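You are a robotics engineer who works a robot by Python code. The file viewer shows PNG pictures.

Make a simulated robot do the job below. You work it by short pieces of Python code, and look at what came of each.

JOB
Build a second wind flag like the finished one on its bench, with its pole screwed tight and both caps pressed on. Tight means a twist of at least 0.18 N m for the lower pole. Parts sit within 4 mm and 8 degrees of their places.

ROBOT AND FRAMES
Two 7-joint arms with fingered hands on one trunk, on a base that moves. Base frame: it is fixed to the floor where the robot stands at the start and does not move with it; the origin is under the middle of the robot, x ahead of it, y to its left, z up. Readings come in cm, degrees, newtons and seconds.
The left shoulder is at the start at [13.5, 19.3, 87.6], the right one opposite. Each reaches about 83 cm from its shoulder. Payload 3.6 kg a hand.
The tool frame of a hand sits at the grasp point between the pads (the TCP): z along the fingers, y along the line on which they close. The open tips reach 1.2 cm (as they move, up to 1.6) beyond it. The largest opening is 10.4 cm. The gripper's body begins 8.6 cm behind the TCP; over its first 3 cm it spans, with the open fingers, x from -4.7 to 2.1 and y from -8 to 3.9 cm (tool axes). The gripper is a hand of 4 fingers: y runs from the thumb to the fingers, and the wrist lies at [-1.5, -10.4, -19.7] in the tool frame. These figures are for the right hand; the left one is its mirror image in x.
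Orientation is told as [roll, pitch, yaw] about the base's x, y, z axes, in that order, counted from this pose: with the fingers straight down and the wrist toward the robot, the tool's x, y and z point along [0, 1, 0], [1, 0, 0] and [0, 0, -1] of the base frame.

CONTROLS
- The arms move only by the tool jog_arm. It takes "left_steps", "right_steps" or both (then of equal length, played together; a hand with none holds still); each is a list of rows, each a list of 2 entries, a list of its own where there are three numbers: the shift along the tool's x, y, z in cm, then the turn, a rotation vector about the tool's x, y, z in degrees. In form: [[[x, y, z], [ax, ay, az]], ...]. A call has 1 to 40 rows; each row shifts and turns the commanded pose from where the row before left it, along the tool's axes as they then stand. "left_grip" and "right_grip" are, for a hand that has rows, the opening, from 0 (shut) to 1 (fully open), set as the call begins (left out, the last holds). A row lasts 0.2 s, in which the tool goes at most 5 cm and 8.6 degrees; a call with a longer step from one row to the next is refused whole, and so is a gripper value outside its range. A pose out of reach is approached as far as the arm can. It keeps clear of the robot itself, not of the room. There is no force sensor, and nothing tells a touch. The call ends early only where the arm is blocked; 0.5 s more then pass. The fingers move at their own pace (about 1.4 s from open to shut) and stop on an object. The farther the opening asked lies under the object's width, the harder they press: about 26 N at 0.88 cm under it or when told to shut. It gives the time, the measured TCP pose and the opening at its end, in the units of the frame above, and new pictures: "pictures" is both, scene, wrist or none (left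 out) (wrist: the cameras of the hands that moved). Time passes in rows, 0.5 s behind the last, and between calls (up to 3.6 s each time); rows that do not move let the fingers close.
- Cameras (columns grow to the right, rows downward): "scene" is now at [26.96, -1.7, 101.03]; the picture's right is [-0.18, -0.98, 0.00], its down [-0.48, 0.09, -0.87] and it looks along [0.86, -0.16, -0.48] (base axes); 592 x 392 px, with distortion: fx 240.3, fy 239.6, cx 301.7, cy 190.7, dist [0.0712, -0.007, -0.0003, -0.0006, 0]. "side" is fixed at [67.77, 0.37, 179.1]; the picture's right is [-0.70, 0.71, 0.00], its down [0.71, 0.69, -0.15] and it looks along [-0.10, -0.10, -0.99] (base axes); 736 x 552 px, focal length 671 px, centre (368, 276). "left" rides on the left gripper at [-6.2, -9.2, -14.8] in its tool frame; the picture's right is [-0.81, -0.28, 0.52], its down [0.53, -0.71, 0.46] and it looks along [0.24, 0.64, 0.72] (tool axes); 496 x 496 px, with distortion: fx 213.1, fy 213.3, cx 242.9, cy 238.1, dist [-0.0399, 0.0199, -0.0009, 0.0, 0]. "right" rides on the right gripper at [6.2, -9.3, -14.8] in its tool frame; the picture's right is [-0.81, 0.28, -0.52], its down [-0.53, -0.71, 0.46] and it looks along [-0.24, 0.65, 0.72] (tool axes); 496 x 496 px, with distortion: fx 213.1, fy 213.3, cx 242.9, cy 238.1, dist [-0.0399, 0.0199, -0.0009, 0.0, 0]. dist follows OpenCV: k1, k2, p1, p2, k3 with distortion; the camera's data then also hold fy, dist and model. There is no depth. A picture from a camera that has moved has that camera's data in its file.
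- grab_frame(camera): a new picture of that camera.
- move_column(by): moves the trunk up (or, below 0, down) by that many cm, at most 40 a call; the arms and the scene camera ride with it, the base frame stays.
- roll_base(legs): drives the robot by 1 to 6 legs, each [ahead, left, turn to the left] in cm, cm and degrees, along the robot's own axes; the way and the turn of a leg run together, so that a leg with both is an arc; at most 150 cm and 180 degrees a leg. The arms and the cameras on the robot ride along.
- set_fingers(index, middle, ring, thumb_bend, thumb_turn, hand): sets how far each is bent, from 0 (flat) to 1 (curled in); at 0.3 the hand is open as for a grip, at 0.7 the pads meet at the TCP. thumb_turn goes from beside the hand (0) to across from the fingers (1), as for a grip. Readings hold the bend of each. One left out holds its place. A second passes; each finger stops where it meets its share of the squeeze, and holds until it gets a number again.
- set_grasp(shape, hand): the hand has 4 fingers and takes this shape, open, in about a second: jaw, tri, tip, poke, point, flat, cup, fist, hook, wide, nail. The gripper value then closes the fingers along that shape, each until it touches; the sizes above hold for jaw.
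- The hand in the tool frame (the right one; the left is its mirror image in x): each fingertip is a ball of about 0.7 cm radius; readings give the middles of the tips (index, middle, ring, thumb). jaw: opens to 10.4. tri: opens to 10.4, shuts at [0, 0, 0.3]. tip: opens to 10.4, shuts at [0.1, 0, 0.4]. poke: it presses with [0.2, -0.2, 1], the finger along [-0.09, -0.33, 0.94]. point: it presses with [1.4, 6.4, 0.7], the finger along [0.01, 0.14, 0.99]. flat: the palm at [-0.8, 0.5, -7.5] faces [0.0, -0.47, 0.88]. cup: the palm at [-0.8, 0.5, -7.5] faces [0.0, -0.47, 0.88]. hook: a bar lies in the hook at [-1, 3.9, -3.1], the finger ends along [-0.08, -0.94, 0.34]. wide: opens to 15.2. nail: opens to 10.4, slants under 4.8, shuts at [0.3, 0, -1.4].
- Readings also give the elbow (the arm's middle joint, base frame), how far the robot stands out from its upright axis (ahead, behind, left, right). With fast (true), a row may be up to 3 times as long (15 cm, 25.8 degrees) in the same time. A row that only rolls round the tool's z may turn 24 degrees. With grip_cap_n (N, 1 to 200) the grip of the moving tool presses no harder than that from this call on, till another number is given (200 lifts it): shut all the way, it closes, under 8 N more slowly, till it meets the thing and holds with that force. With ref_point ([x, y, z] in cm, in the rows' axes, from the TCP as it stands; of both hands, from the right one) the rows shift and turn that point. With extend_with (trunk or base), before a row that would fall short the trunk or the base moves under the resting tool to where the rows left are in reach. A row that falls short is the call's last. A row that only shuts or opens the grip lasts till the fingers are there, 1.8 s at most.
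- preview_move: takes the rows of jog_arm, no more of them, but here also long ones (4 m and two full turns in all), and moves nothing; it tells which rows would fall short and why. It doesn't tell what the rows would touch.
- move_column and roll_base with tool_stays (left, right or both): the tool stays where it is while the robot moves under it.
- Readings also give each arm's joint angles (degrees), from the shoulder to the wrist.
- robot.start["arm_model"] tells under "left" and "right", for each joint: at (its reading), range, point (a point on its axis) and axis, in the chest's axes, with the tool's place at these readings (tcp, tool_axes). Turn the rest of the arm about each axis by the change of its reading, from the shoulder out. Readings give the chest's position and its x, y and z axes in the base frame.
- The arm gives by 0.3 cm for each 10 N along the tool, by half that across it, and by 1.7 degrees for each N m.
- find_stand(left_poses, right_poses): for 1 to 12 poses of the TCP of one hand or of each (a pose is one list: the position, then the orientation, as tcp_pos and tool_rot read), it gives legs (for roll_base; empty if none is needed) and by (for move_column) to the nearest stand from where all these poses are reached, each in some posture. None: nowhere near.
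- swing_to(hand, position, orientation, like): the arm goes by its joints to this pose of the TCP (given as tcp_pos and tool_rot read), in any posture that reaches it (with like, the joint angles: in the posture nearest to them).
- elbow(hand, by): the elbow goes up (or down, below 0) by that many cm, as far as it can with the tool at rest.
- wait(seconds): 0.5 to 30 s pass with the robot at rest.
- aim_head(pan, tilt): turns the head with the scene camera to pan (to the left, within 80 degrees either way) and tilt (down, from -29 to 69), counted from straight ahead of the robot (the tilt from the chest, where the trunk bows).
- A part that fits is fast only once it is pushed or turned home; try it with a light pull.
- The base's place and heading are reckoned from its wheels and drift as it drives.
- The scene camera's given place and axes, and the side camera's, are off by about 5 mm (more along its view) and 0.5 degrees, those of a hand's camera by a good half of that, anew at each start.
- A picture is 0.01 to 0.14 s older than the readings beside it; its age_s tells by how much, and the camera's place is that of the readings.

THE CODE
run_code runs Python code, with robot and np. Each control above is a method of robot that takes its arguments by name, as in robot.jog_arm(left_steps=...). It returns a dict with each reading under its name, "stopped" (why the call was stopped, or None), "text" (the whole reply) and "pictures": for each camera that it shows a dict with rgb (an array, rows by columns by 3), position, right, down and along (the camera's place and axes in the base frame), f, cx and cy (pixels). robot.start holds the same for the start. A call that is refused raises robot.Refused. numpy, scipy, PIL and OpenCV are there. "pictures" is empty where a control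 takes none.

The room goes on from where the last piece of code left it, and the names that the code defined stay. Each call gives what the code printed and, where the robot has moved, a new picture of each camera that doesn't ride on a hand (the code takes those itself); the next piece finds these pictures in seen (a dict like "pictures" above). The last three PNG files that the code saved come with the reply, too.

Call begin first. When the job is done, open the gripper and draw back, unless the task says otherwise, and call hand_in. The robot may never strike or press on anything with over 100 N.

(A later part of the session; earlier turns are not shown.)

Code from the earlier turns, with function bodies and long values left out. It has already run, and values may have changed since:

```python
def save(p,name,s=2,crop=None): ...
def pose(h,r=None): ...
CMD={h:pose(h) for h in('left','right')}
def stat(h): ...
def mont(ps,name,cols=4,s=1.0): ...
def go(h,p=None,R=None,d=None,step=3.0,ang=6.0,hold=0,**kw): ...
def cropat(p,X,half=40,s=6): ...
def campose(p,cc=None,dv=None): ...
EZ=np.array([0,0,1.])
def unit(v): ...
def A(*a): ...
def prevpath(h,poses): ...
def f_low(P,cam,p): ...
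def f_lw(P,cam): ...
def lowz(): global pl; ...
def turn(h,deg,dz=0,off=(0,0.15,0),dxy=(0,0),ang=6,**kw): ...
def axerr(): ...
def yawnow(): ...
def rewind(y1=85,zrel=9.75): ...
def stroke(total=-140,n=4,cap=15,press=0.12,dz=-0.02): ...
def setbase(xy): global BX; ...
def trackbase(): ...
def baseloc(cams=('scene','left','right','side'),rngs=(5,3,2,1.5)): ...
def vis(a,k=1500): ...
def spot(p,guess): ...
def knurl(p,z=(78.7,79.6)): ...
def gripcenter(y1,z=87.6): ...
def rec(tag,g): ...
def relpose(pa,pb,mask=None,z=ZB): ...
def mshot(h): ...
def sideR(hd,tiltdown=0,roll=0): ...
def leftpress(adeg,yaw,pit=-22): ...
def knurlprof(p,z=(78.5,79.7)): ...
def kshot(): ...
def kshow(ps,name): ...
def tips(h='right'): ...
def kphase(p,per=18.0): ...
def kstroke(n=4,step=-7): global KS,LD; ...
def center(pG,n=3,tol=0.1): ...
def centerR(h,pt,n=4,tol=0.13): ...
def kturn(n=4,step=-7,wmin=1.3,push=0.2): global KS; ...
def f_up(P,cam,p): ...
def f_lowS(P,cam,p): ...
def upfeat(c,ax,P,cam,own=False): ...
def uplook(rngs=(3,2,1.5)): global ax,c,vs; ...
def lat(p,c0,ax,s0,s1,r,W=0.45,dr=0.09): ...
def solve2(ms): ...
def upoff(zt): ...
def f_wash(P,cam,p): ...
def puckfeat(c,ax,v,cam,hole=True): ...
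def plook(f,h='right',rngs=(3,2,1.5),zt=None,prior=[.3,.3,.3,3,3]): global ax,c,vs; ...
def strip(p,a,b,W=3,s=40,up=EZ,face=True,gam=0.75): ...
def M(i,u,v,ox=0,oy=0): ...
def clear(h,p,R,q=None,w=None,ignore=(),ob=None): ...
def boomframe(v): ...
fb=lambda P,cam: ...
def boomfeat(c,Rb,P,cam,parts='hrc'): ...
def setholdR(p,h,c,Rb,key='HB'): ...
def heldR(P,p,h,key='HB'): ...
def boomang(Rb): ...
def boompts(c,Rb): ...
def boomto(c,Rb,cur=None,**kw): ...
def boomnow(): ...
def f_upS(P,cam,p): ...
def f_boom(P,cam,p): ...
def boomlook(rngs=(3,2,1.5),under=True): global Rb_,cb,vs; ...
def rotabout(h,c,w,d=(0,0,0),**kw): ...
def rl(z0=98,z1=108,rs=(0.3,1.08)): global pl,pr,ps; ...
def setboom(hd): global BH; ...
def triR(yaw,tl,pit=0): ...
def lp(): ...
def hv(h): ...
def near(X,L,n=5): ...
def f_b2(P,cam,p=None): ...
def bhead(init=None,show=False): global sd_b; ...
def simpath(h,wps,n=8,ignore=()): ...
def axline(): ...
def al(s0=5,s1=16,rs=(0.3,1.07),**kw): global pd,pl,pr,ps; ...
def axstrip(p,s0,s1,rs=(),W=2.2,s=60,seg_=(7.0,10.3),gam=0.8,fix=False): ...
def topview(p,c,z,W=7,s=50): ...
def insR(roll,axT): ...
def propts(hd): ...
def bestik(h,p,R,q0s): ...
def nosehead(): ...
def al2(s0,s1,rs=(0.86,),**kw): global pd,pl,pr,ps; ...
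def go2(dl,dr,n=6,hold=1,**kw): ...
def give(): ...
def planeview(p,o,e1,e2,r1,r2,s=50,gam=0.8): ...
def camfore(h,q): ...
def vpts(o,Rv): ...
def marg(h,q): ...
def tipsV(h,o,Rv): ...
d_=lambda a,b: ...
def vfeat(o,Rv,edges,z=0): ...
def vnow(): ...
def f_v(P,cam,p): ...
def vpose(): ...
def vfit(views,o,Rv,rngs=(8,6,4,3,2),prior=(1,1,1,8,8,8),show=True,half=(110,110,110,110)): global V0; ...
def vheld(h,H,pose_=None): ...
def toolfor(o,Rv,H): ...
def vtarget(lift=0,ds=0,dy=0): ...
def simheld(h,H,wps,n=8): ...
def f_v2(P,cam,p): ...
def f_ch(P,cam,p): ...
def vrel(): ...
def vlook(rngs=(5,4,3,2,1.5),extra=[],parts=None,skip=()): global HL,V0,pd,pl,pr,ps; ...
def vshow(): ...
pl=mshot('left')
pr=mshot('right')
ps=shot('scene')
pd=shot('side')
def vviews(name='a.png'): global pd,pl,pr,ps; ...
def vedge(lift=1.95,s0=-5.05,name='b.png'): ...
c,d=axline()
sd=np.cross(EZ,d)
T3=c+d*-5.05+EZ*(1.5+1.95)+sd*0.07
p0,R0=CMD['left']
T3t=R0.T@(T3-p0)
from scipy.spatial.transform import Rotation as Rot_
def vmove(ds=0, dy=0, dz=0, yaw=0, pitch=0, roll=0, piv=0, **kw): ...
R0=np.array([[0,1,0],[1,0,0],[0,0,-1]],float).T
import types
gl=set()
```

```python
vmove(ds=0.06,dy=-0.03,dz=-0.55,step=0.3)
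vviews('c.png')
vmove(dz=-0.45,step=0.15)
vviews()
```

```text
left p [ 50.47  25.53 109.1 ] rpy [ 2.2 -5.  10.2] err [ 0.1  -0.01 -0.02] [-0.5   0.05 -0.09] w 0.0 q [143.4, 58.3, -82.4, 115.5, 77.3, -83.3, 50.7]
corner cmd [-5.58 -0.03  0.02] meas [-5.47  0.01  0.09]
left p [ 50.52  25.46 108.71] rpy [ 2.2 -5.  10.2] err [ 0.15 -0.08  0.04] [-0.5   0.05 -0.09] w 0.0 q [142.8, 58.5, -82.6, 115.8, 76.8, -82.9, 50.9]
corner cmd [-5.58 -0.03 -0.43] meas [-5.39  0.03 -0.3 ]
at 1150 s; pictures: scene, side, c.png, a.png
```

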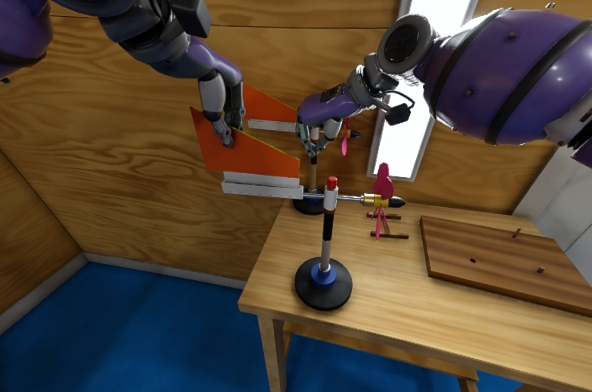

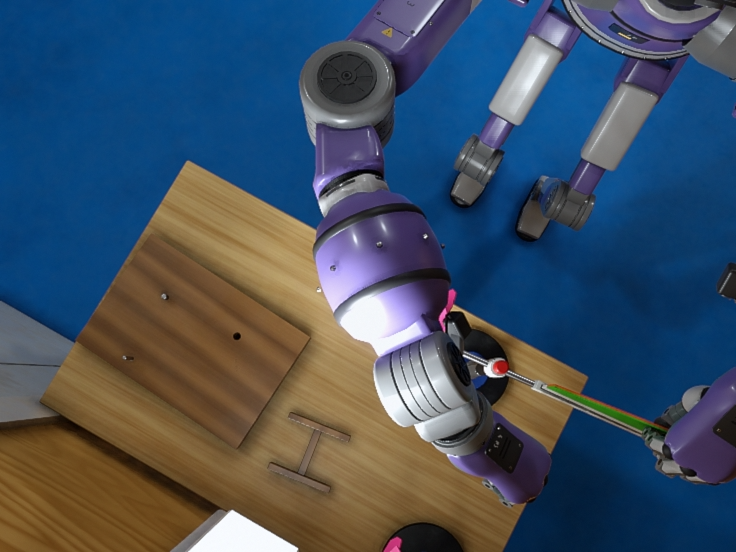

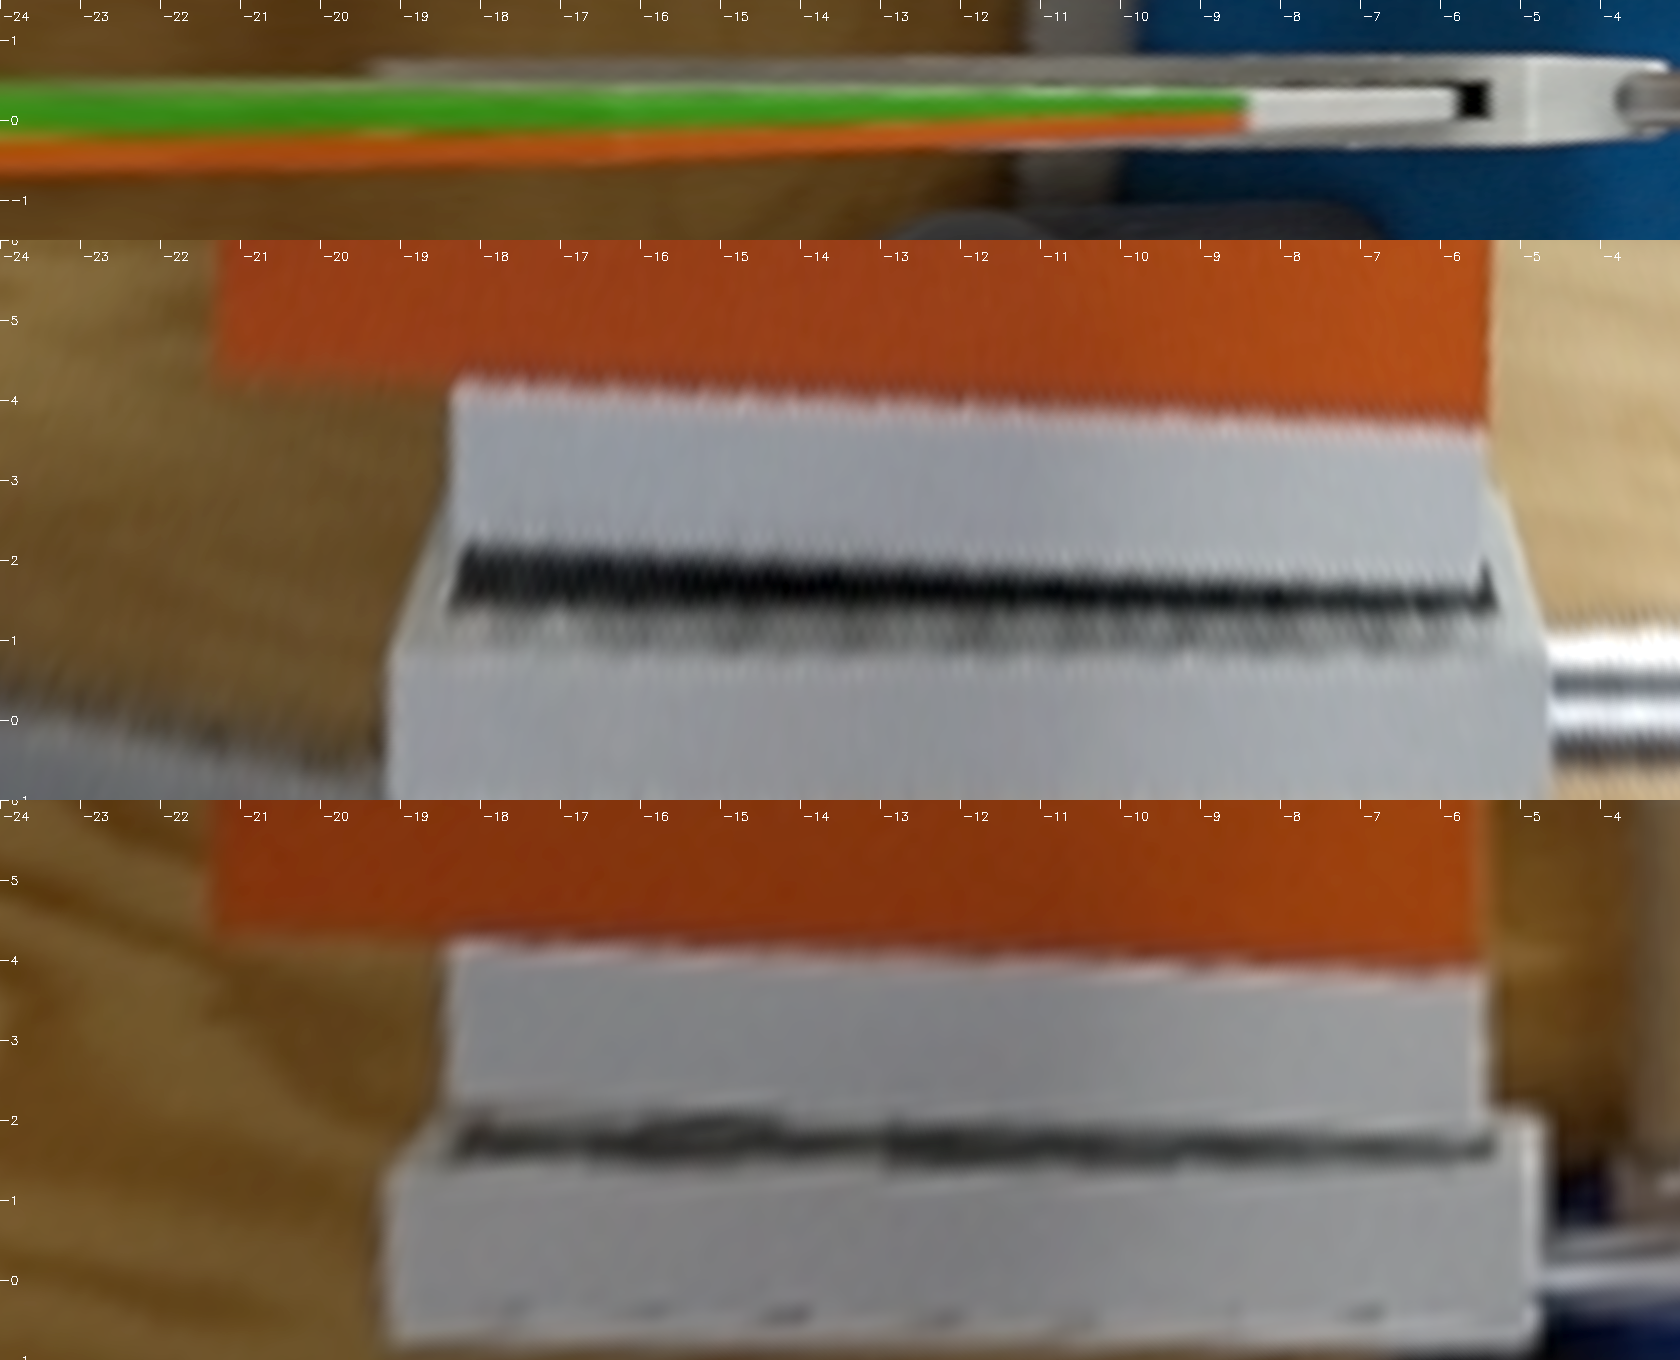

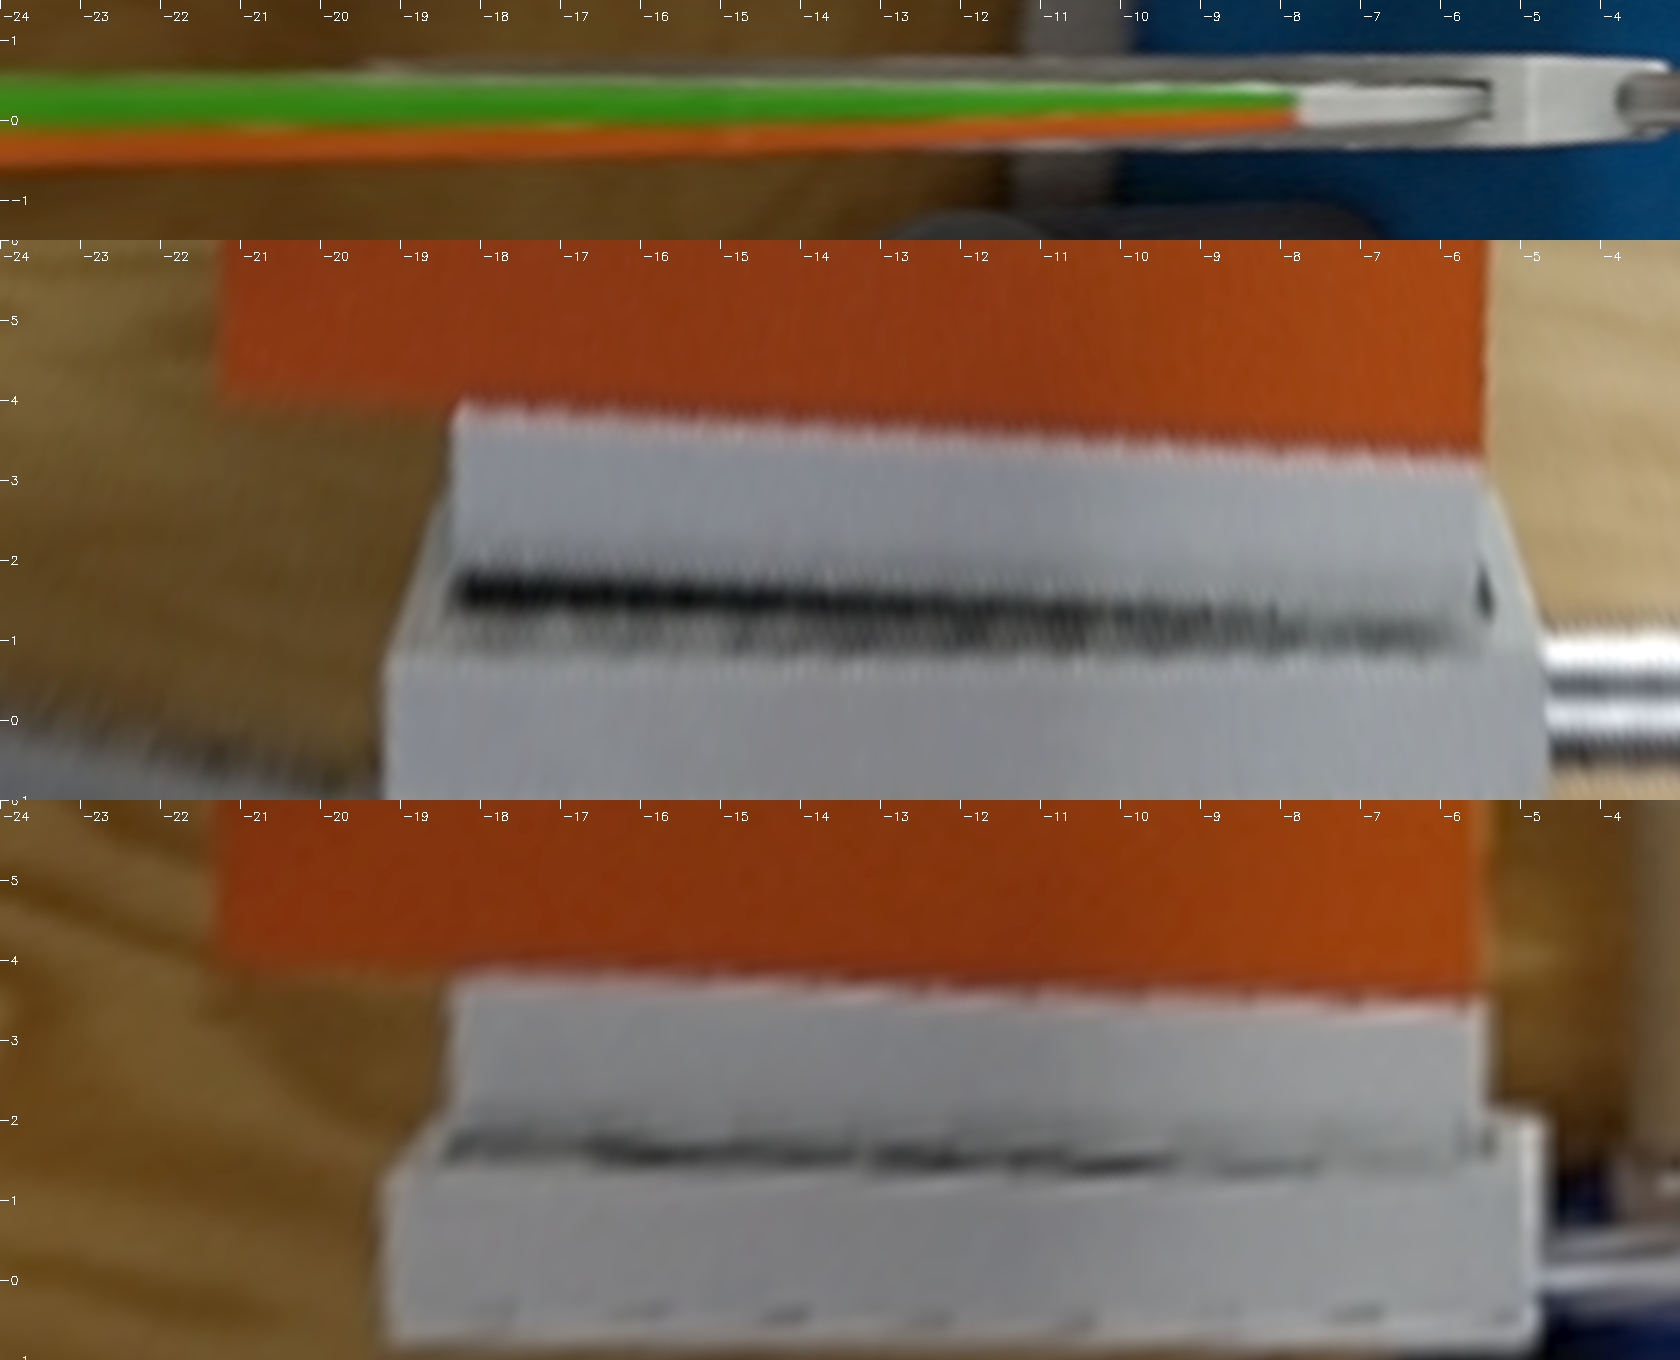

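```python
vmove(dz=-0.15,pitch=-0.6,step=0.1,ang=0.3)
vviews('c.png')
vmove(dz=-0.1,pitch=-0.7,step=0.1,ang=0.3)
vviews()
```

```text
left p [ 50.49  25.54 108.32] rpy [ 2.2 -5.  10.2] err [ 0.15 -0.08 -0.09] [ 0.06  0.27 -0.09] w 0.0 q [142.4, 58.8, -82.6, 116.2, 76.4, -82.5, 51.0]
corner cmd [-5.59 -0.03 -0.58] meas [-5.48  0.03 -0.69]
left p [ 50.41  25.5  107.97] rpy [ 1.2 -5.3 10.3] err [ 0.11 -0.22 -0.21] [-0.21  0.04 -0.08] w 0.0 q [141.8, 59.7, -82.4, 116.7, 76.4, -81.5, 51.2]
corner cmd [-5.59 -0.03 -0.68] meas [-5.32 -0.04 -0.85]
at 1152 s; pictures: scene, side, c.png, a.png
```

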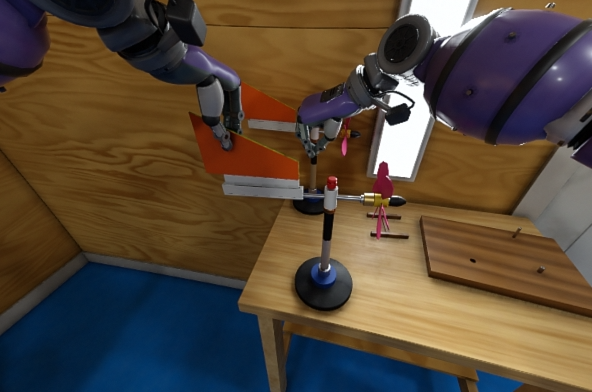

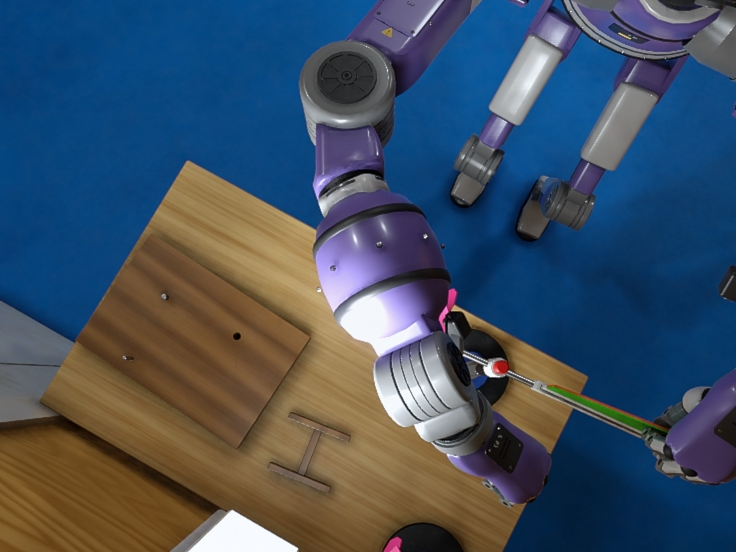

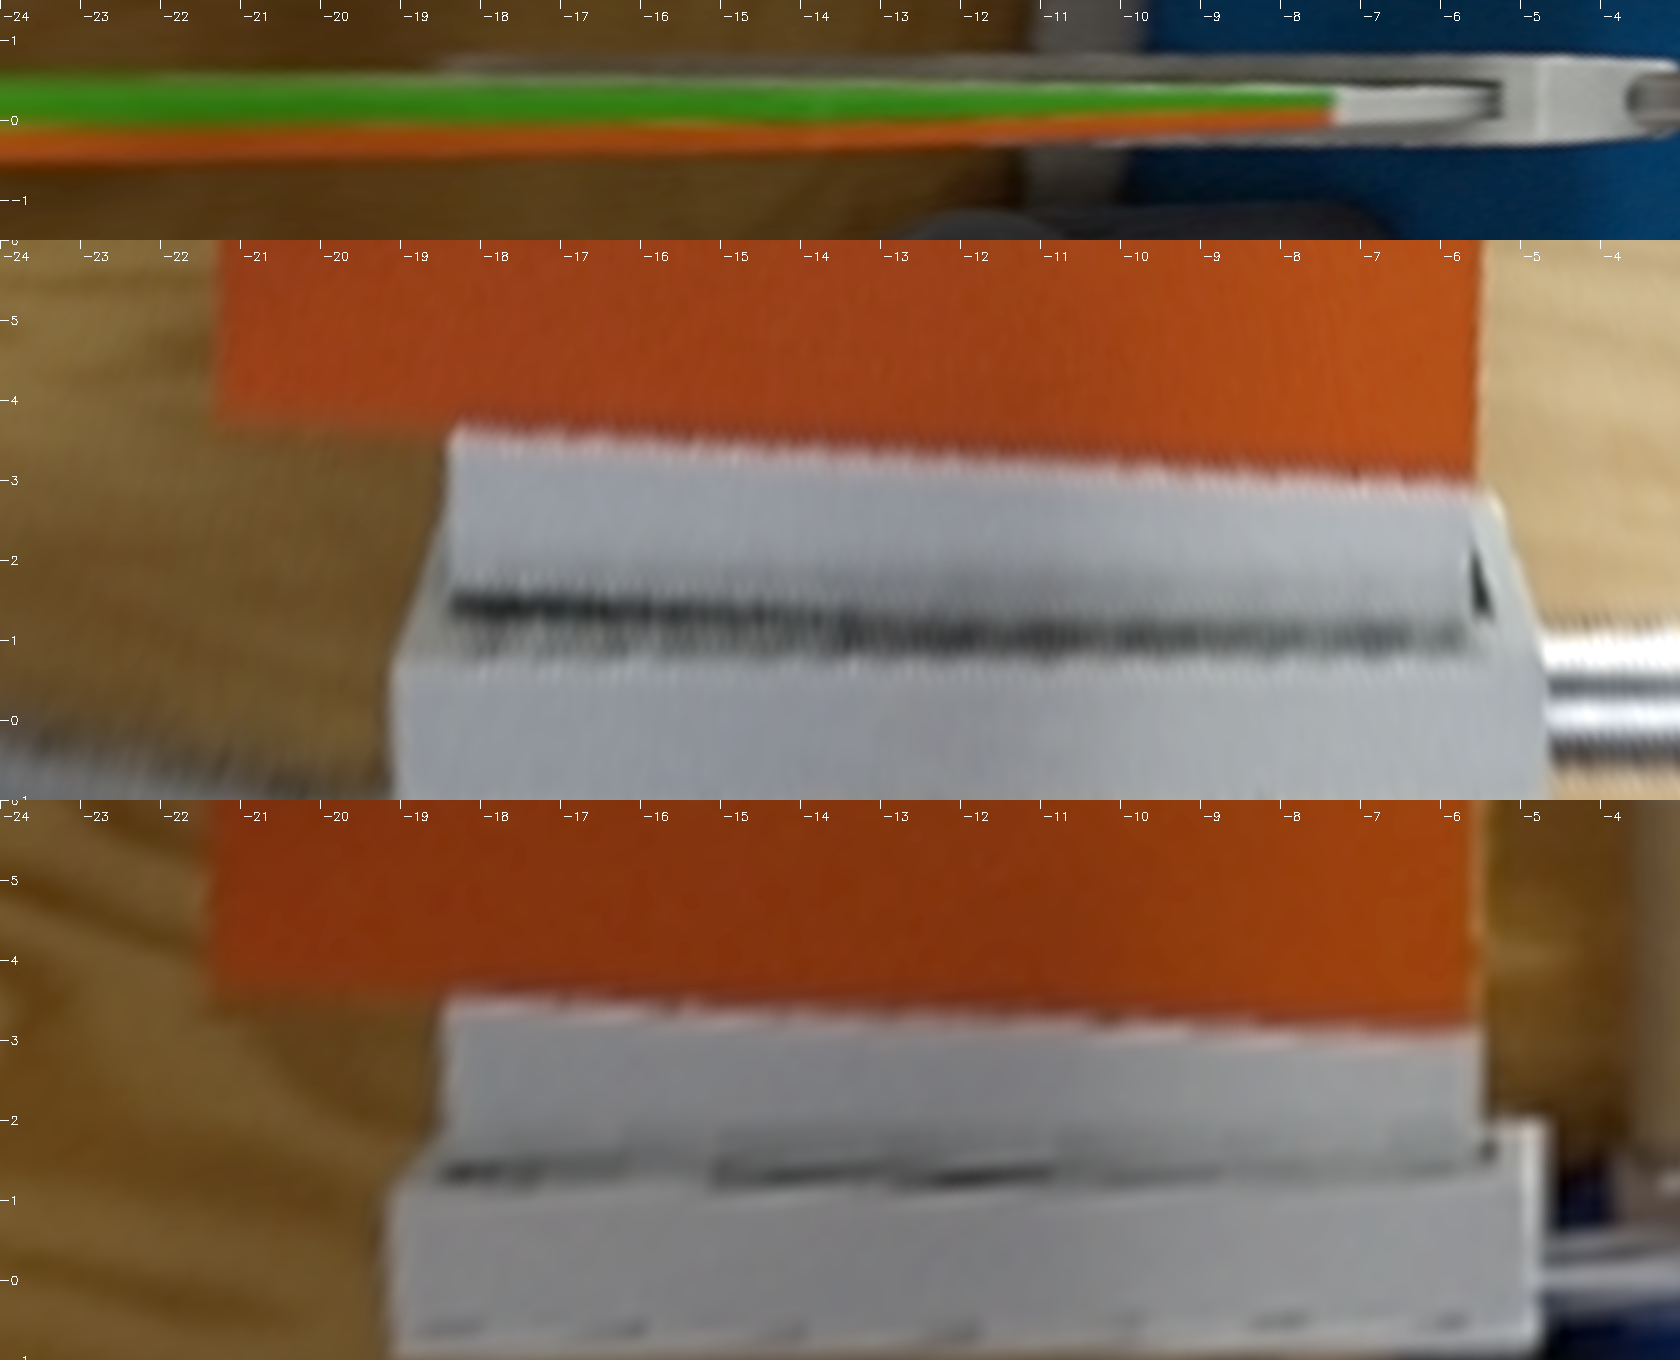

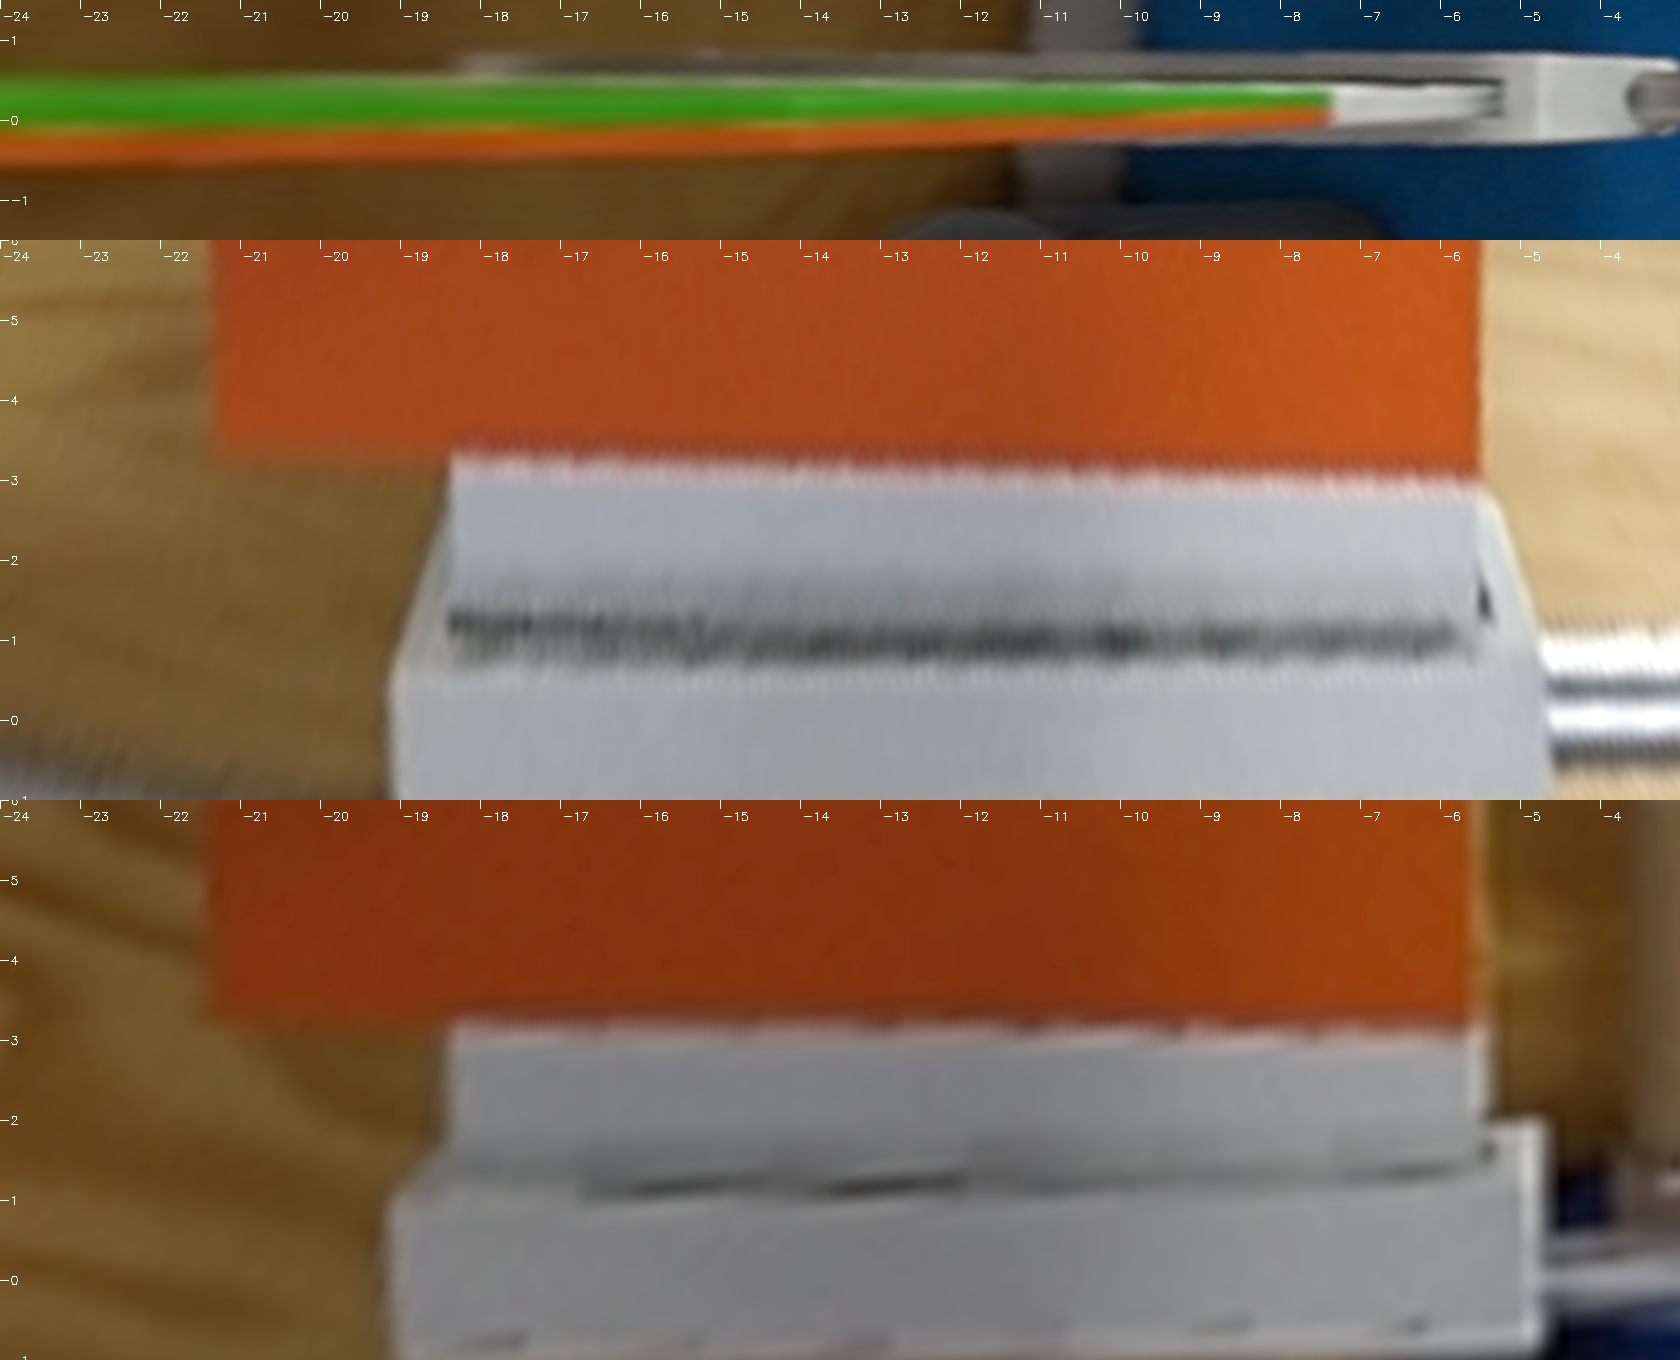

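```python
c,d=axline();sd=np.cross(EZ,d)
def vzoom(name='b.png'):
    c,d=axline();sd=np.cross(EZ,d)
    mont([cropat(pl,c-d*17+EZ*1.5,25,12),cropat(pl,c-d*6.5+EZ*1.5,25,12),cropat(pr,c-d*6.5+EZ*2,30,10),cropat(ps,c-d*17+EZ*1.5,20,15),cropat(ps,c-d*3+EZ*1,25,12),cropat(pd,c-d*12+EZ*1.5,60,5)],name,3,1)
vzoom()
```

```text
at 1152 s; pictures: b.png
```

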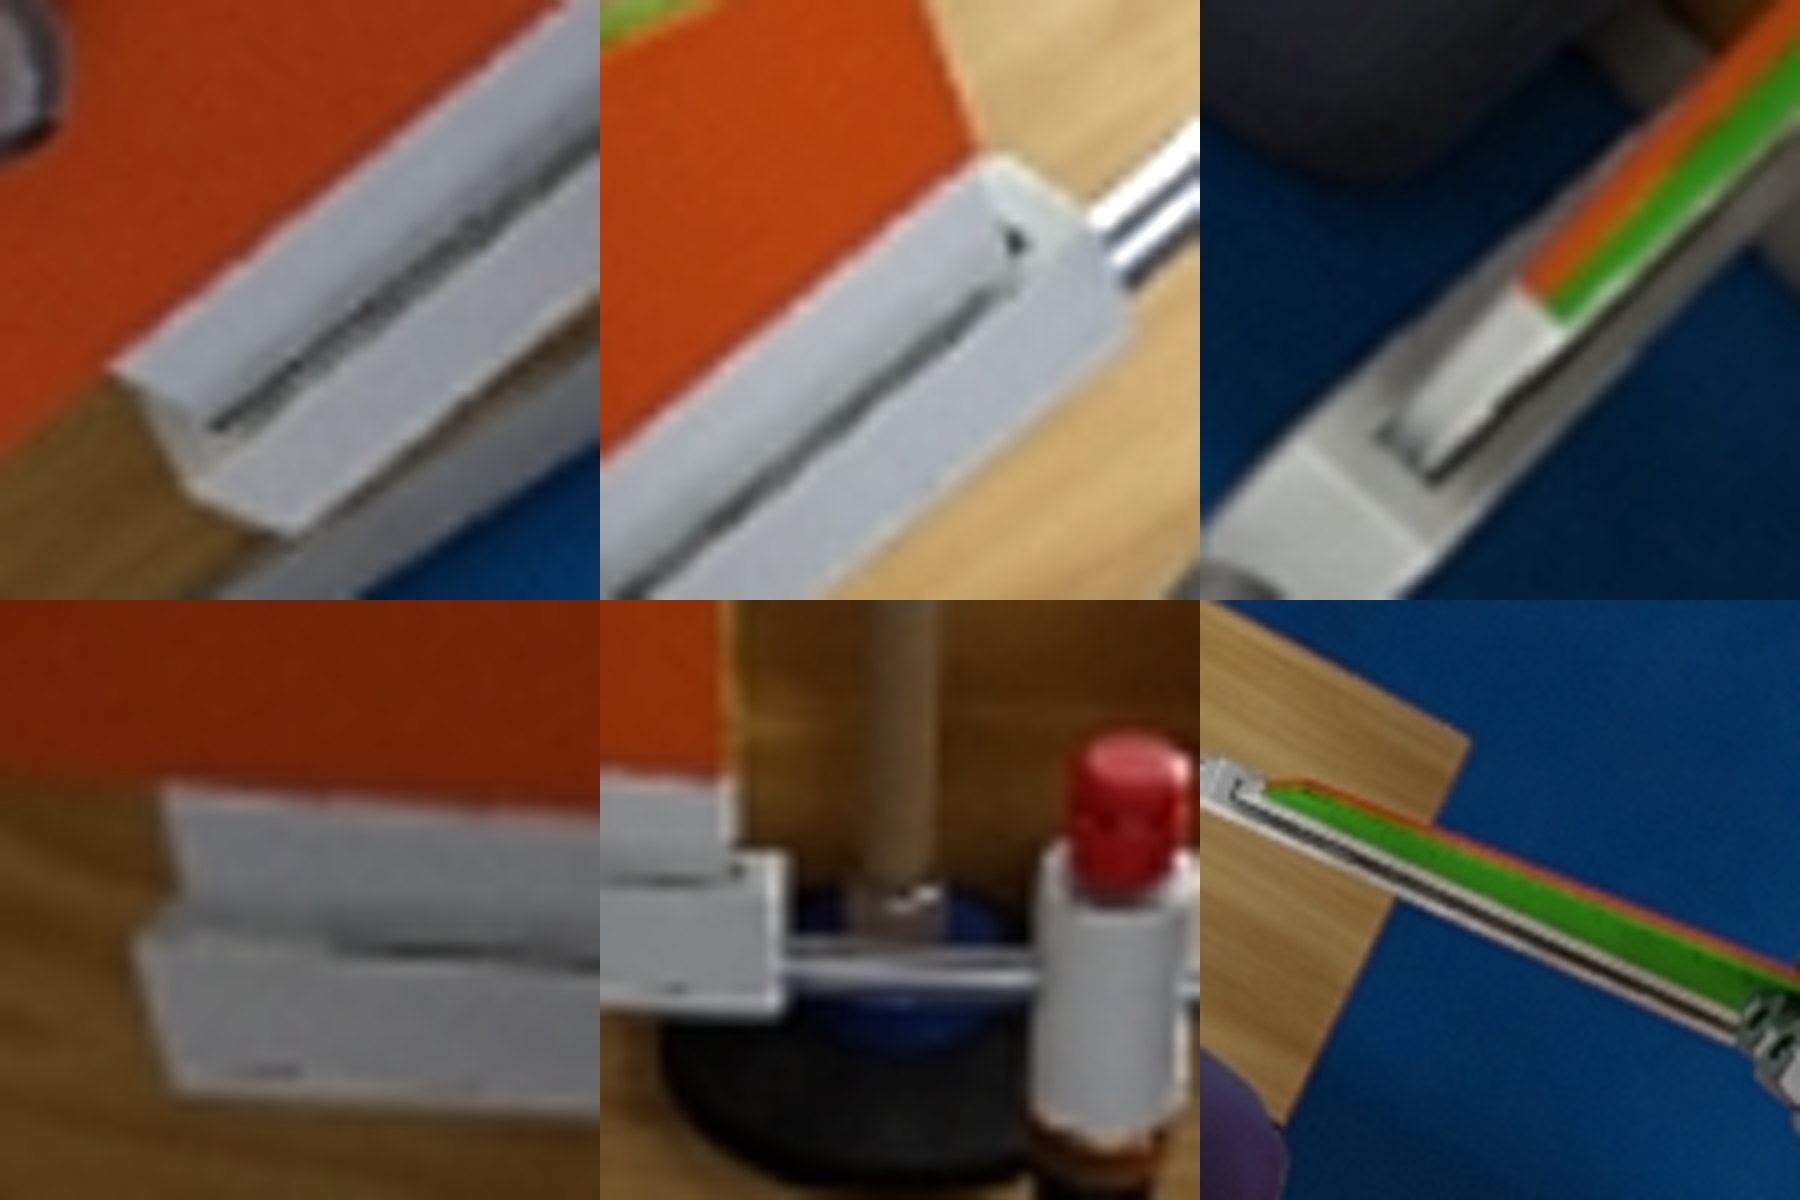

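```python
vmove(dy=0.06,dz=-0.4,pitch=-0.4,step=0.1,ang=0.3)
vviews();vzoom()
```

```text
left p [ 50.49  25.83 107.56] rpy [ 1.1 -5.4 10.2] err [ 0.15  0.03 -0.14] [ 0.08  0.07 -0.19] w 0.0 q [141.2, 60.1, -82.5, 117.0, 75.9, -81.0, 51.2]
corner cmd [-5.59  0.03 -1.08] meas [-5.58  0.14 -1.24]
at 1153 s; pictures: scene, side, a.png, b.png
```

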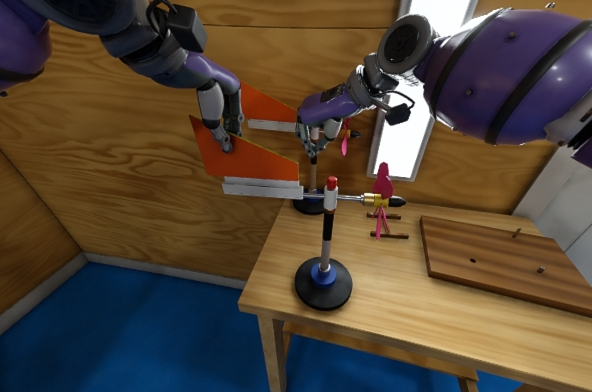

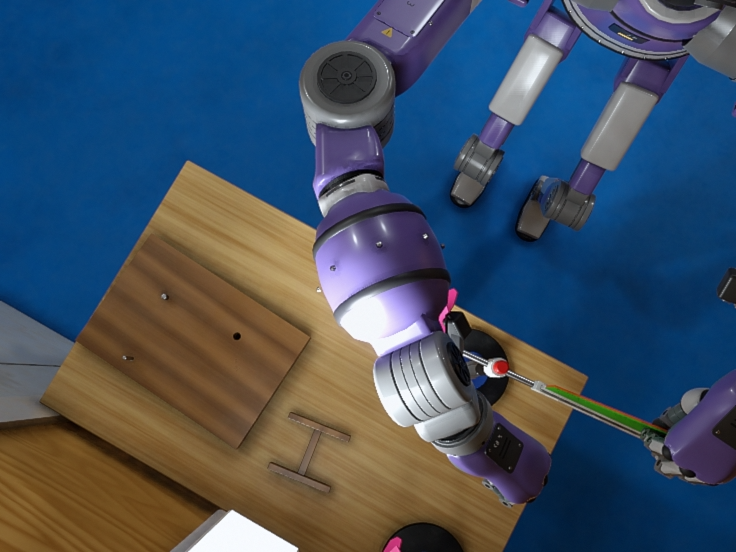

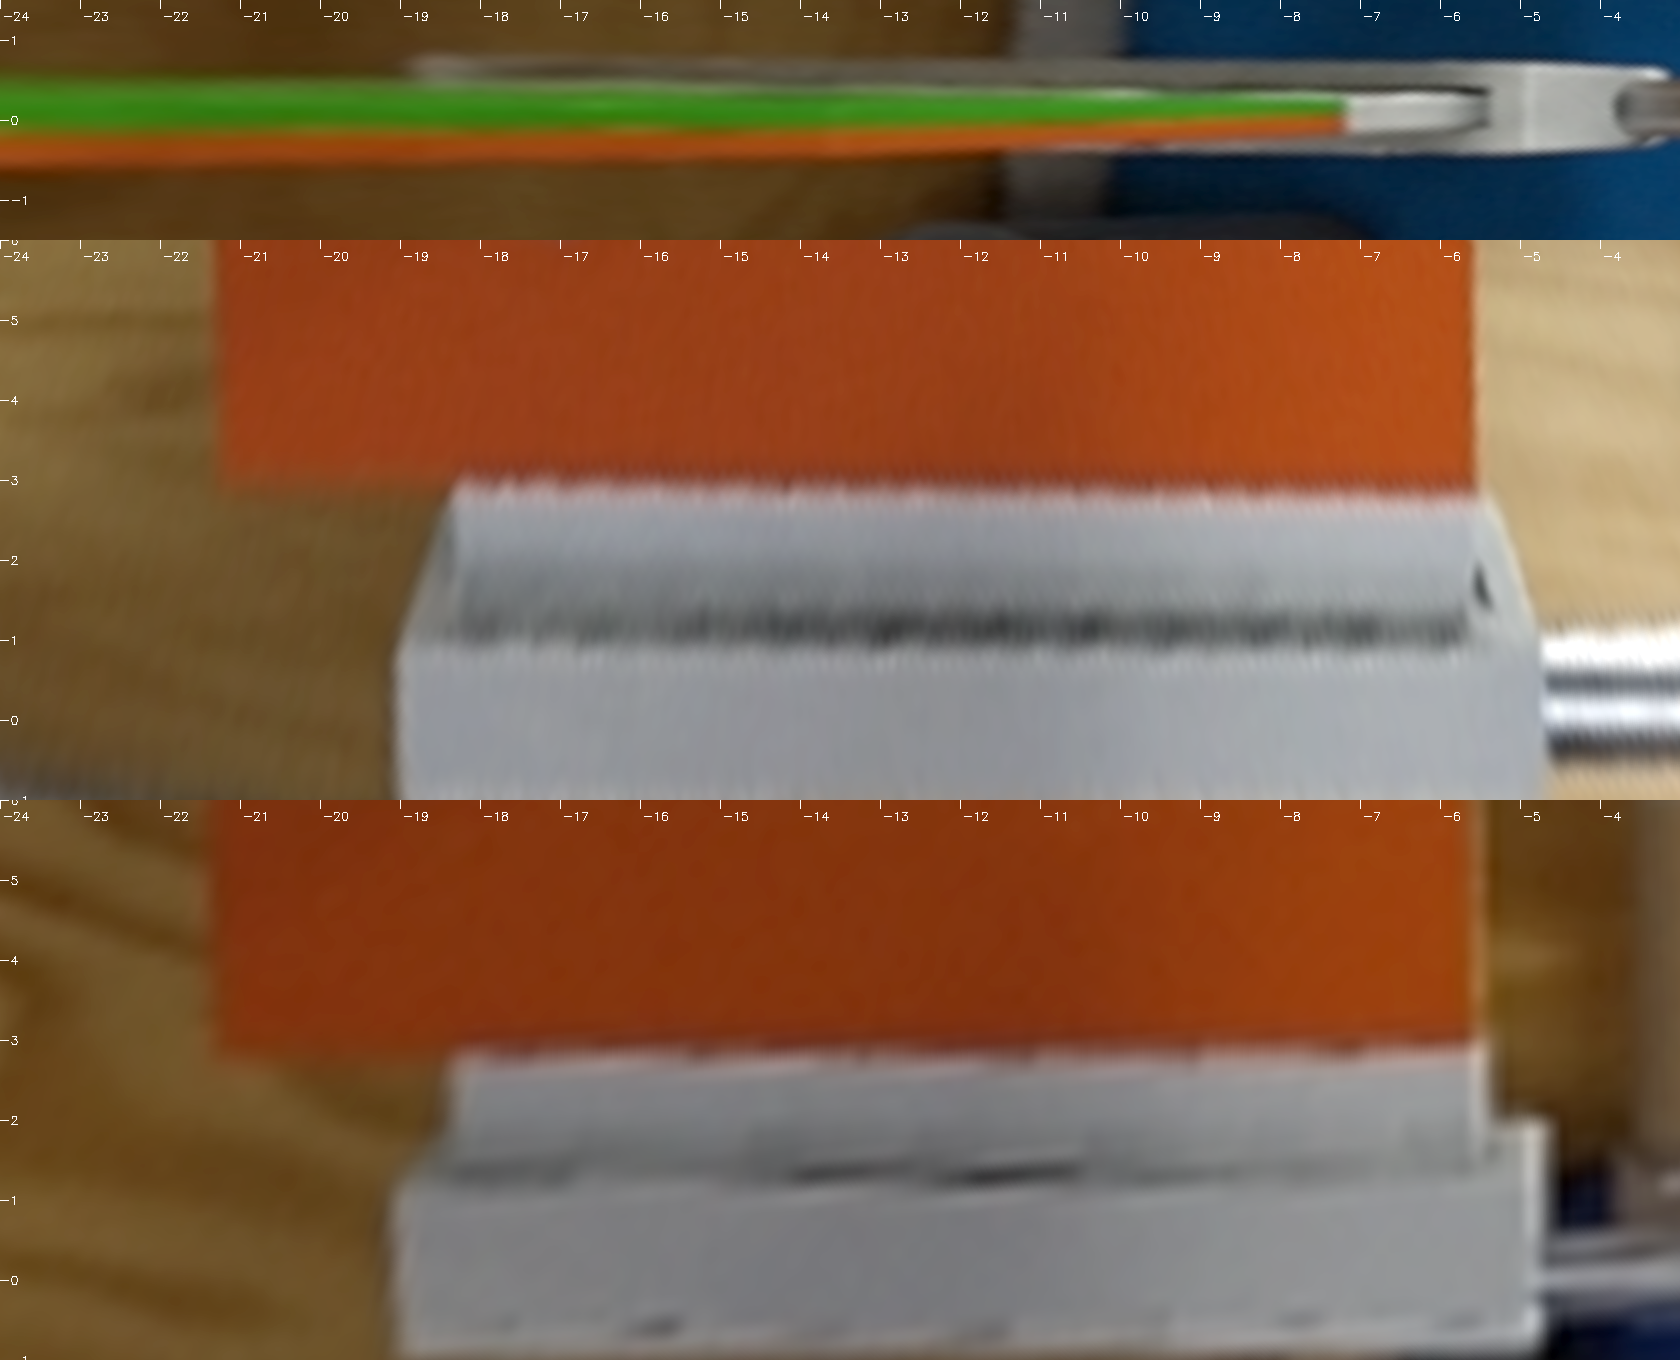

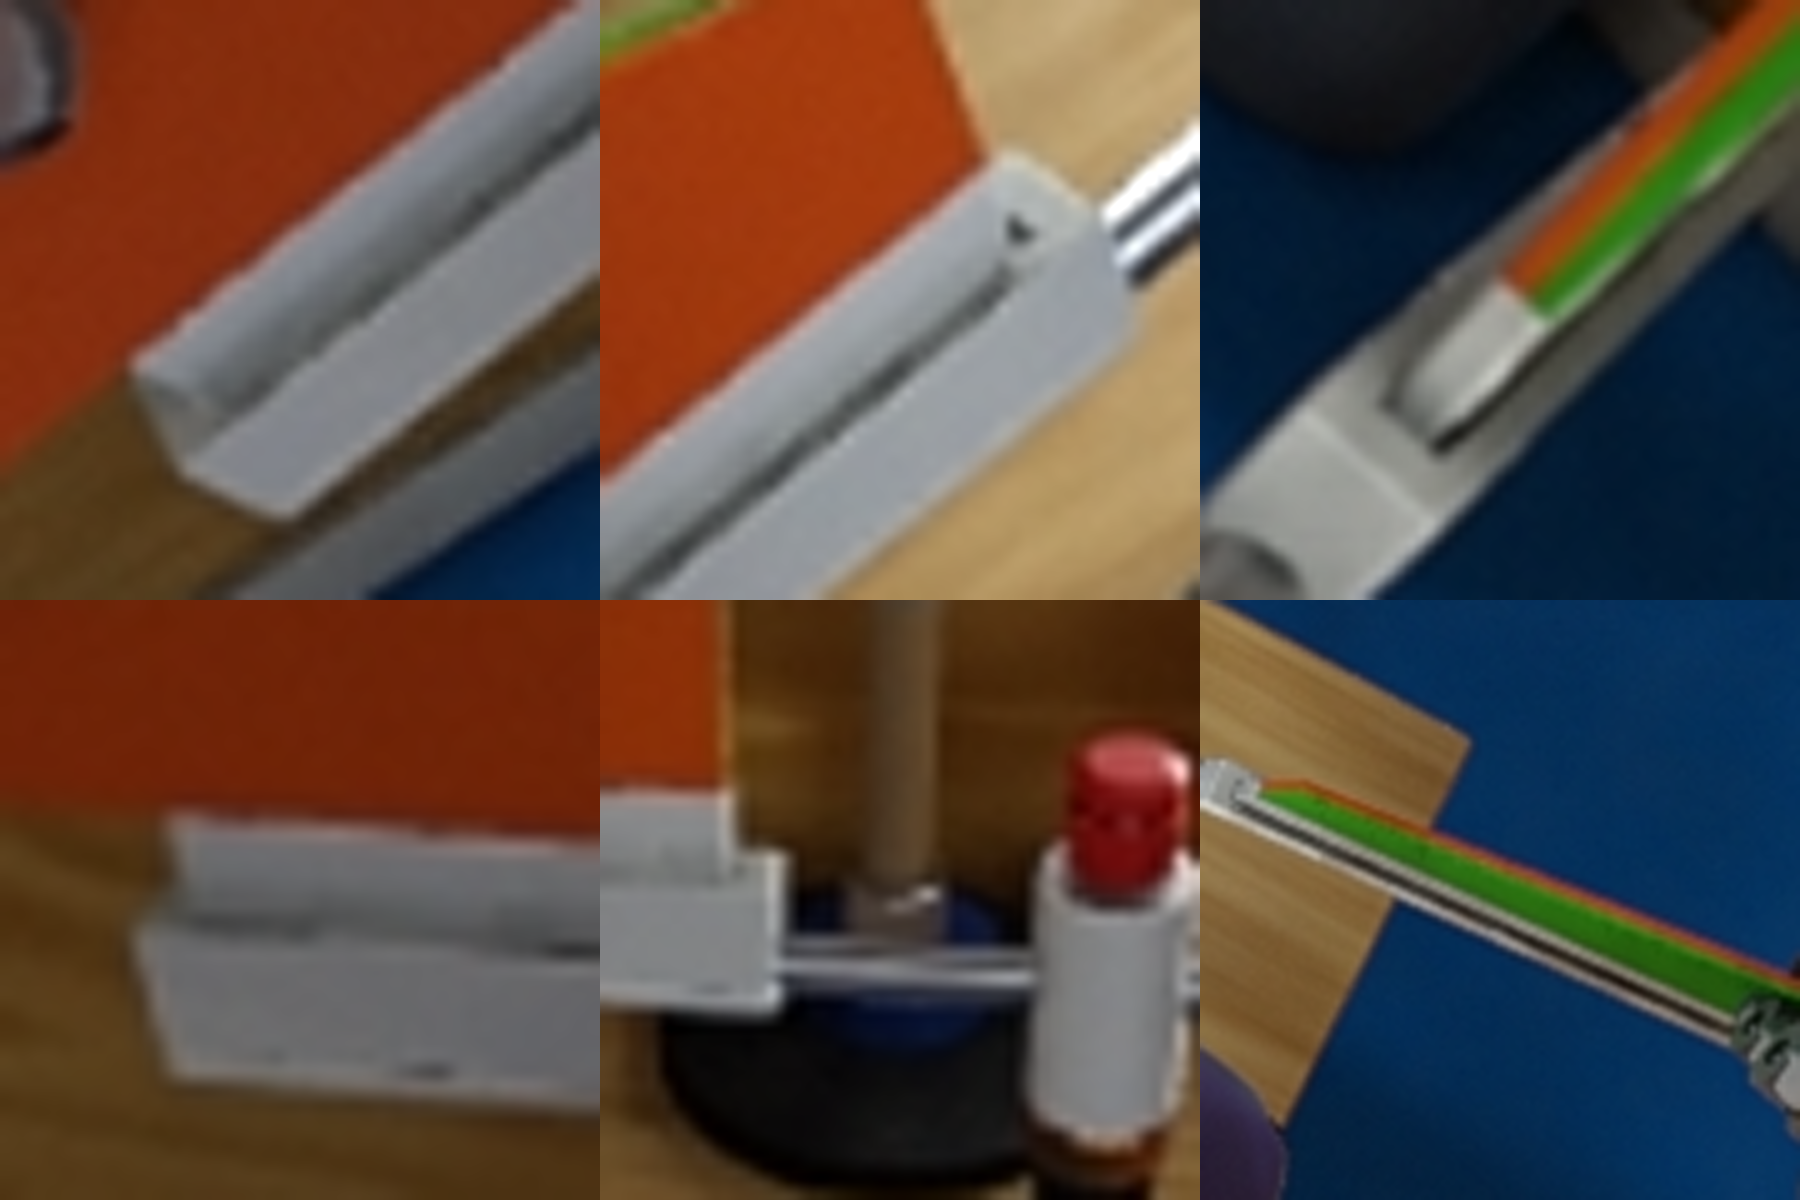

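```python
vmove(dz=-0.5,step=0.12)
vviews('c.png')
vmove(dz=-0.4,step=0.1)
vviews()
```

```text
left p [ 50.53  25.76 107.  ] rpy [ 1.2 -5.2 10.2] err [ 0.19 -0.04 -0.2 ] [ 0.15  0.28 -0.19] w 0.0 q [140.5, 60.2, -82.7, 117.3, 75.2, -80.5, 51.5]
corner cmd [-5.59  0.03 -1.58] meas [-5.52  0.13 -1.82]
left p [ 50.52  25.75 106.71] rpy [ 1.2 -5.3 10.2] err [ 0.18 -0.05 -0.09] [ 0.16  0.19 -0.18] w 0.0 q [140.1, 60.4, -82.9, 117.6, 74.8, -80.2, 51.7]
corner cmd [-5.59  0.03 -1.98] meas [-5.52  0.13 -2.11]
at 1155 s; pictures: scene, side, c.png, a.png
```

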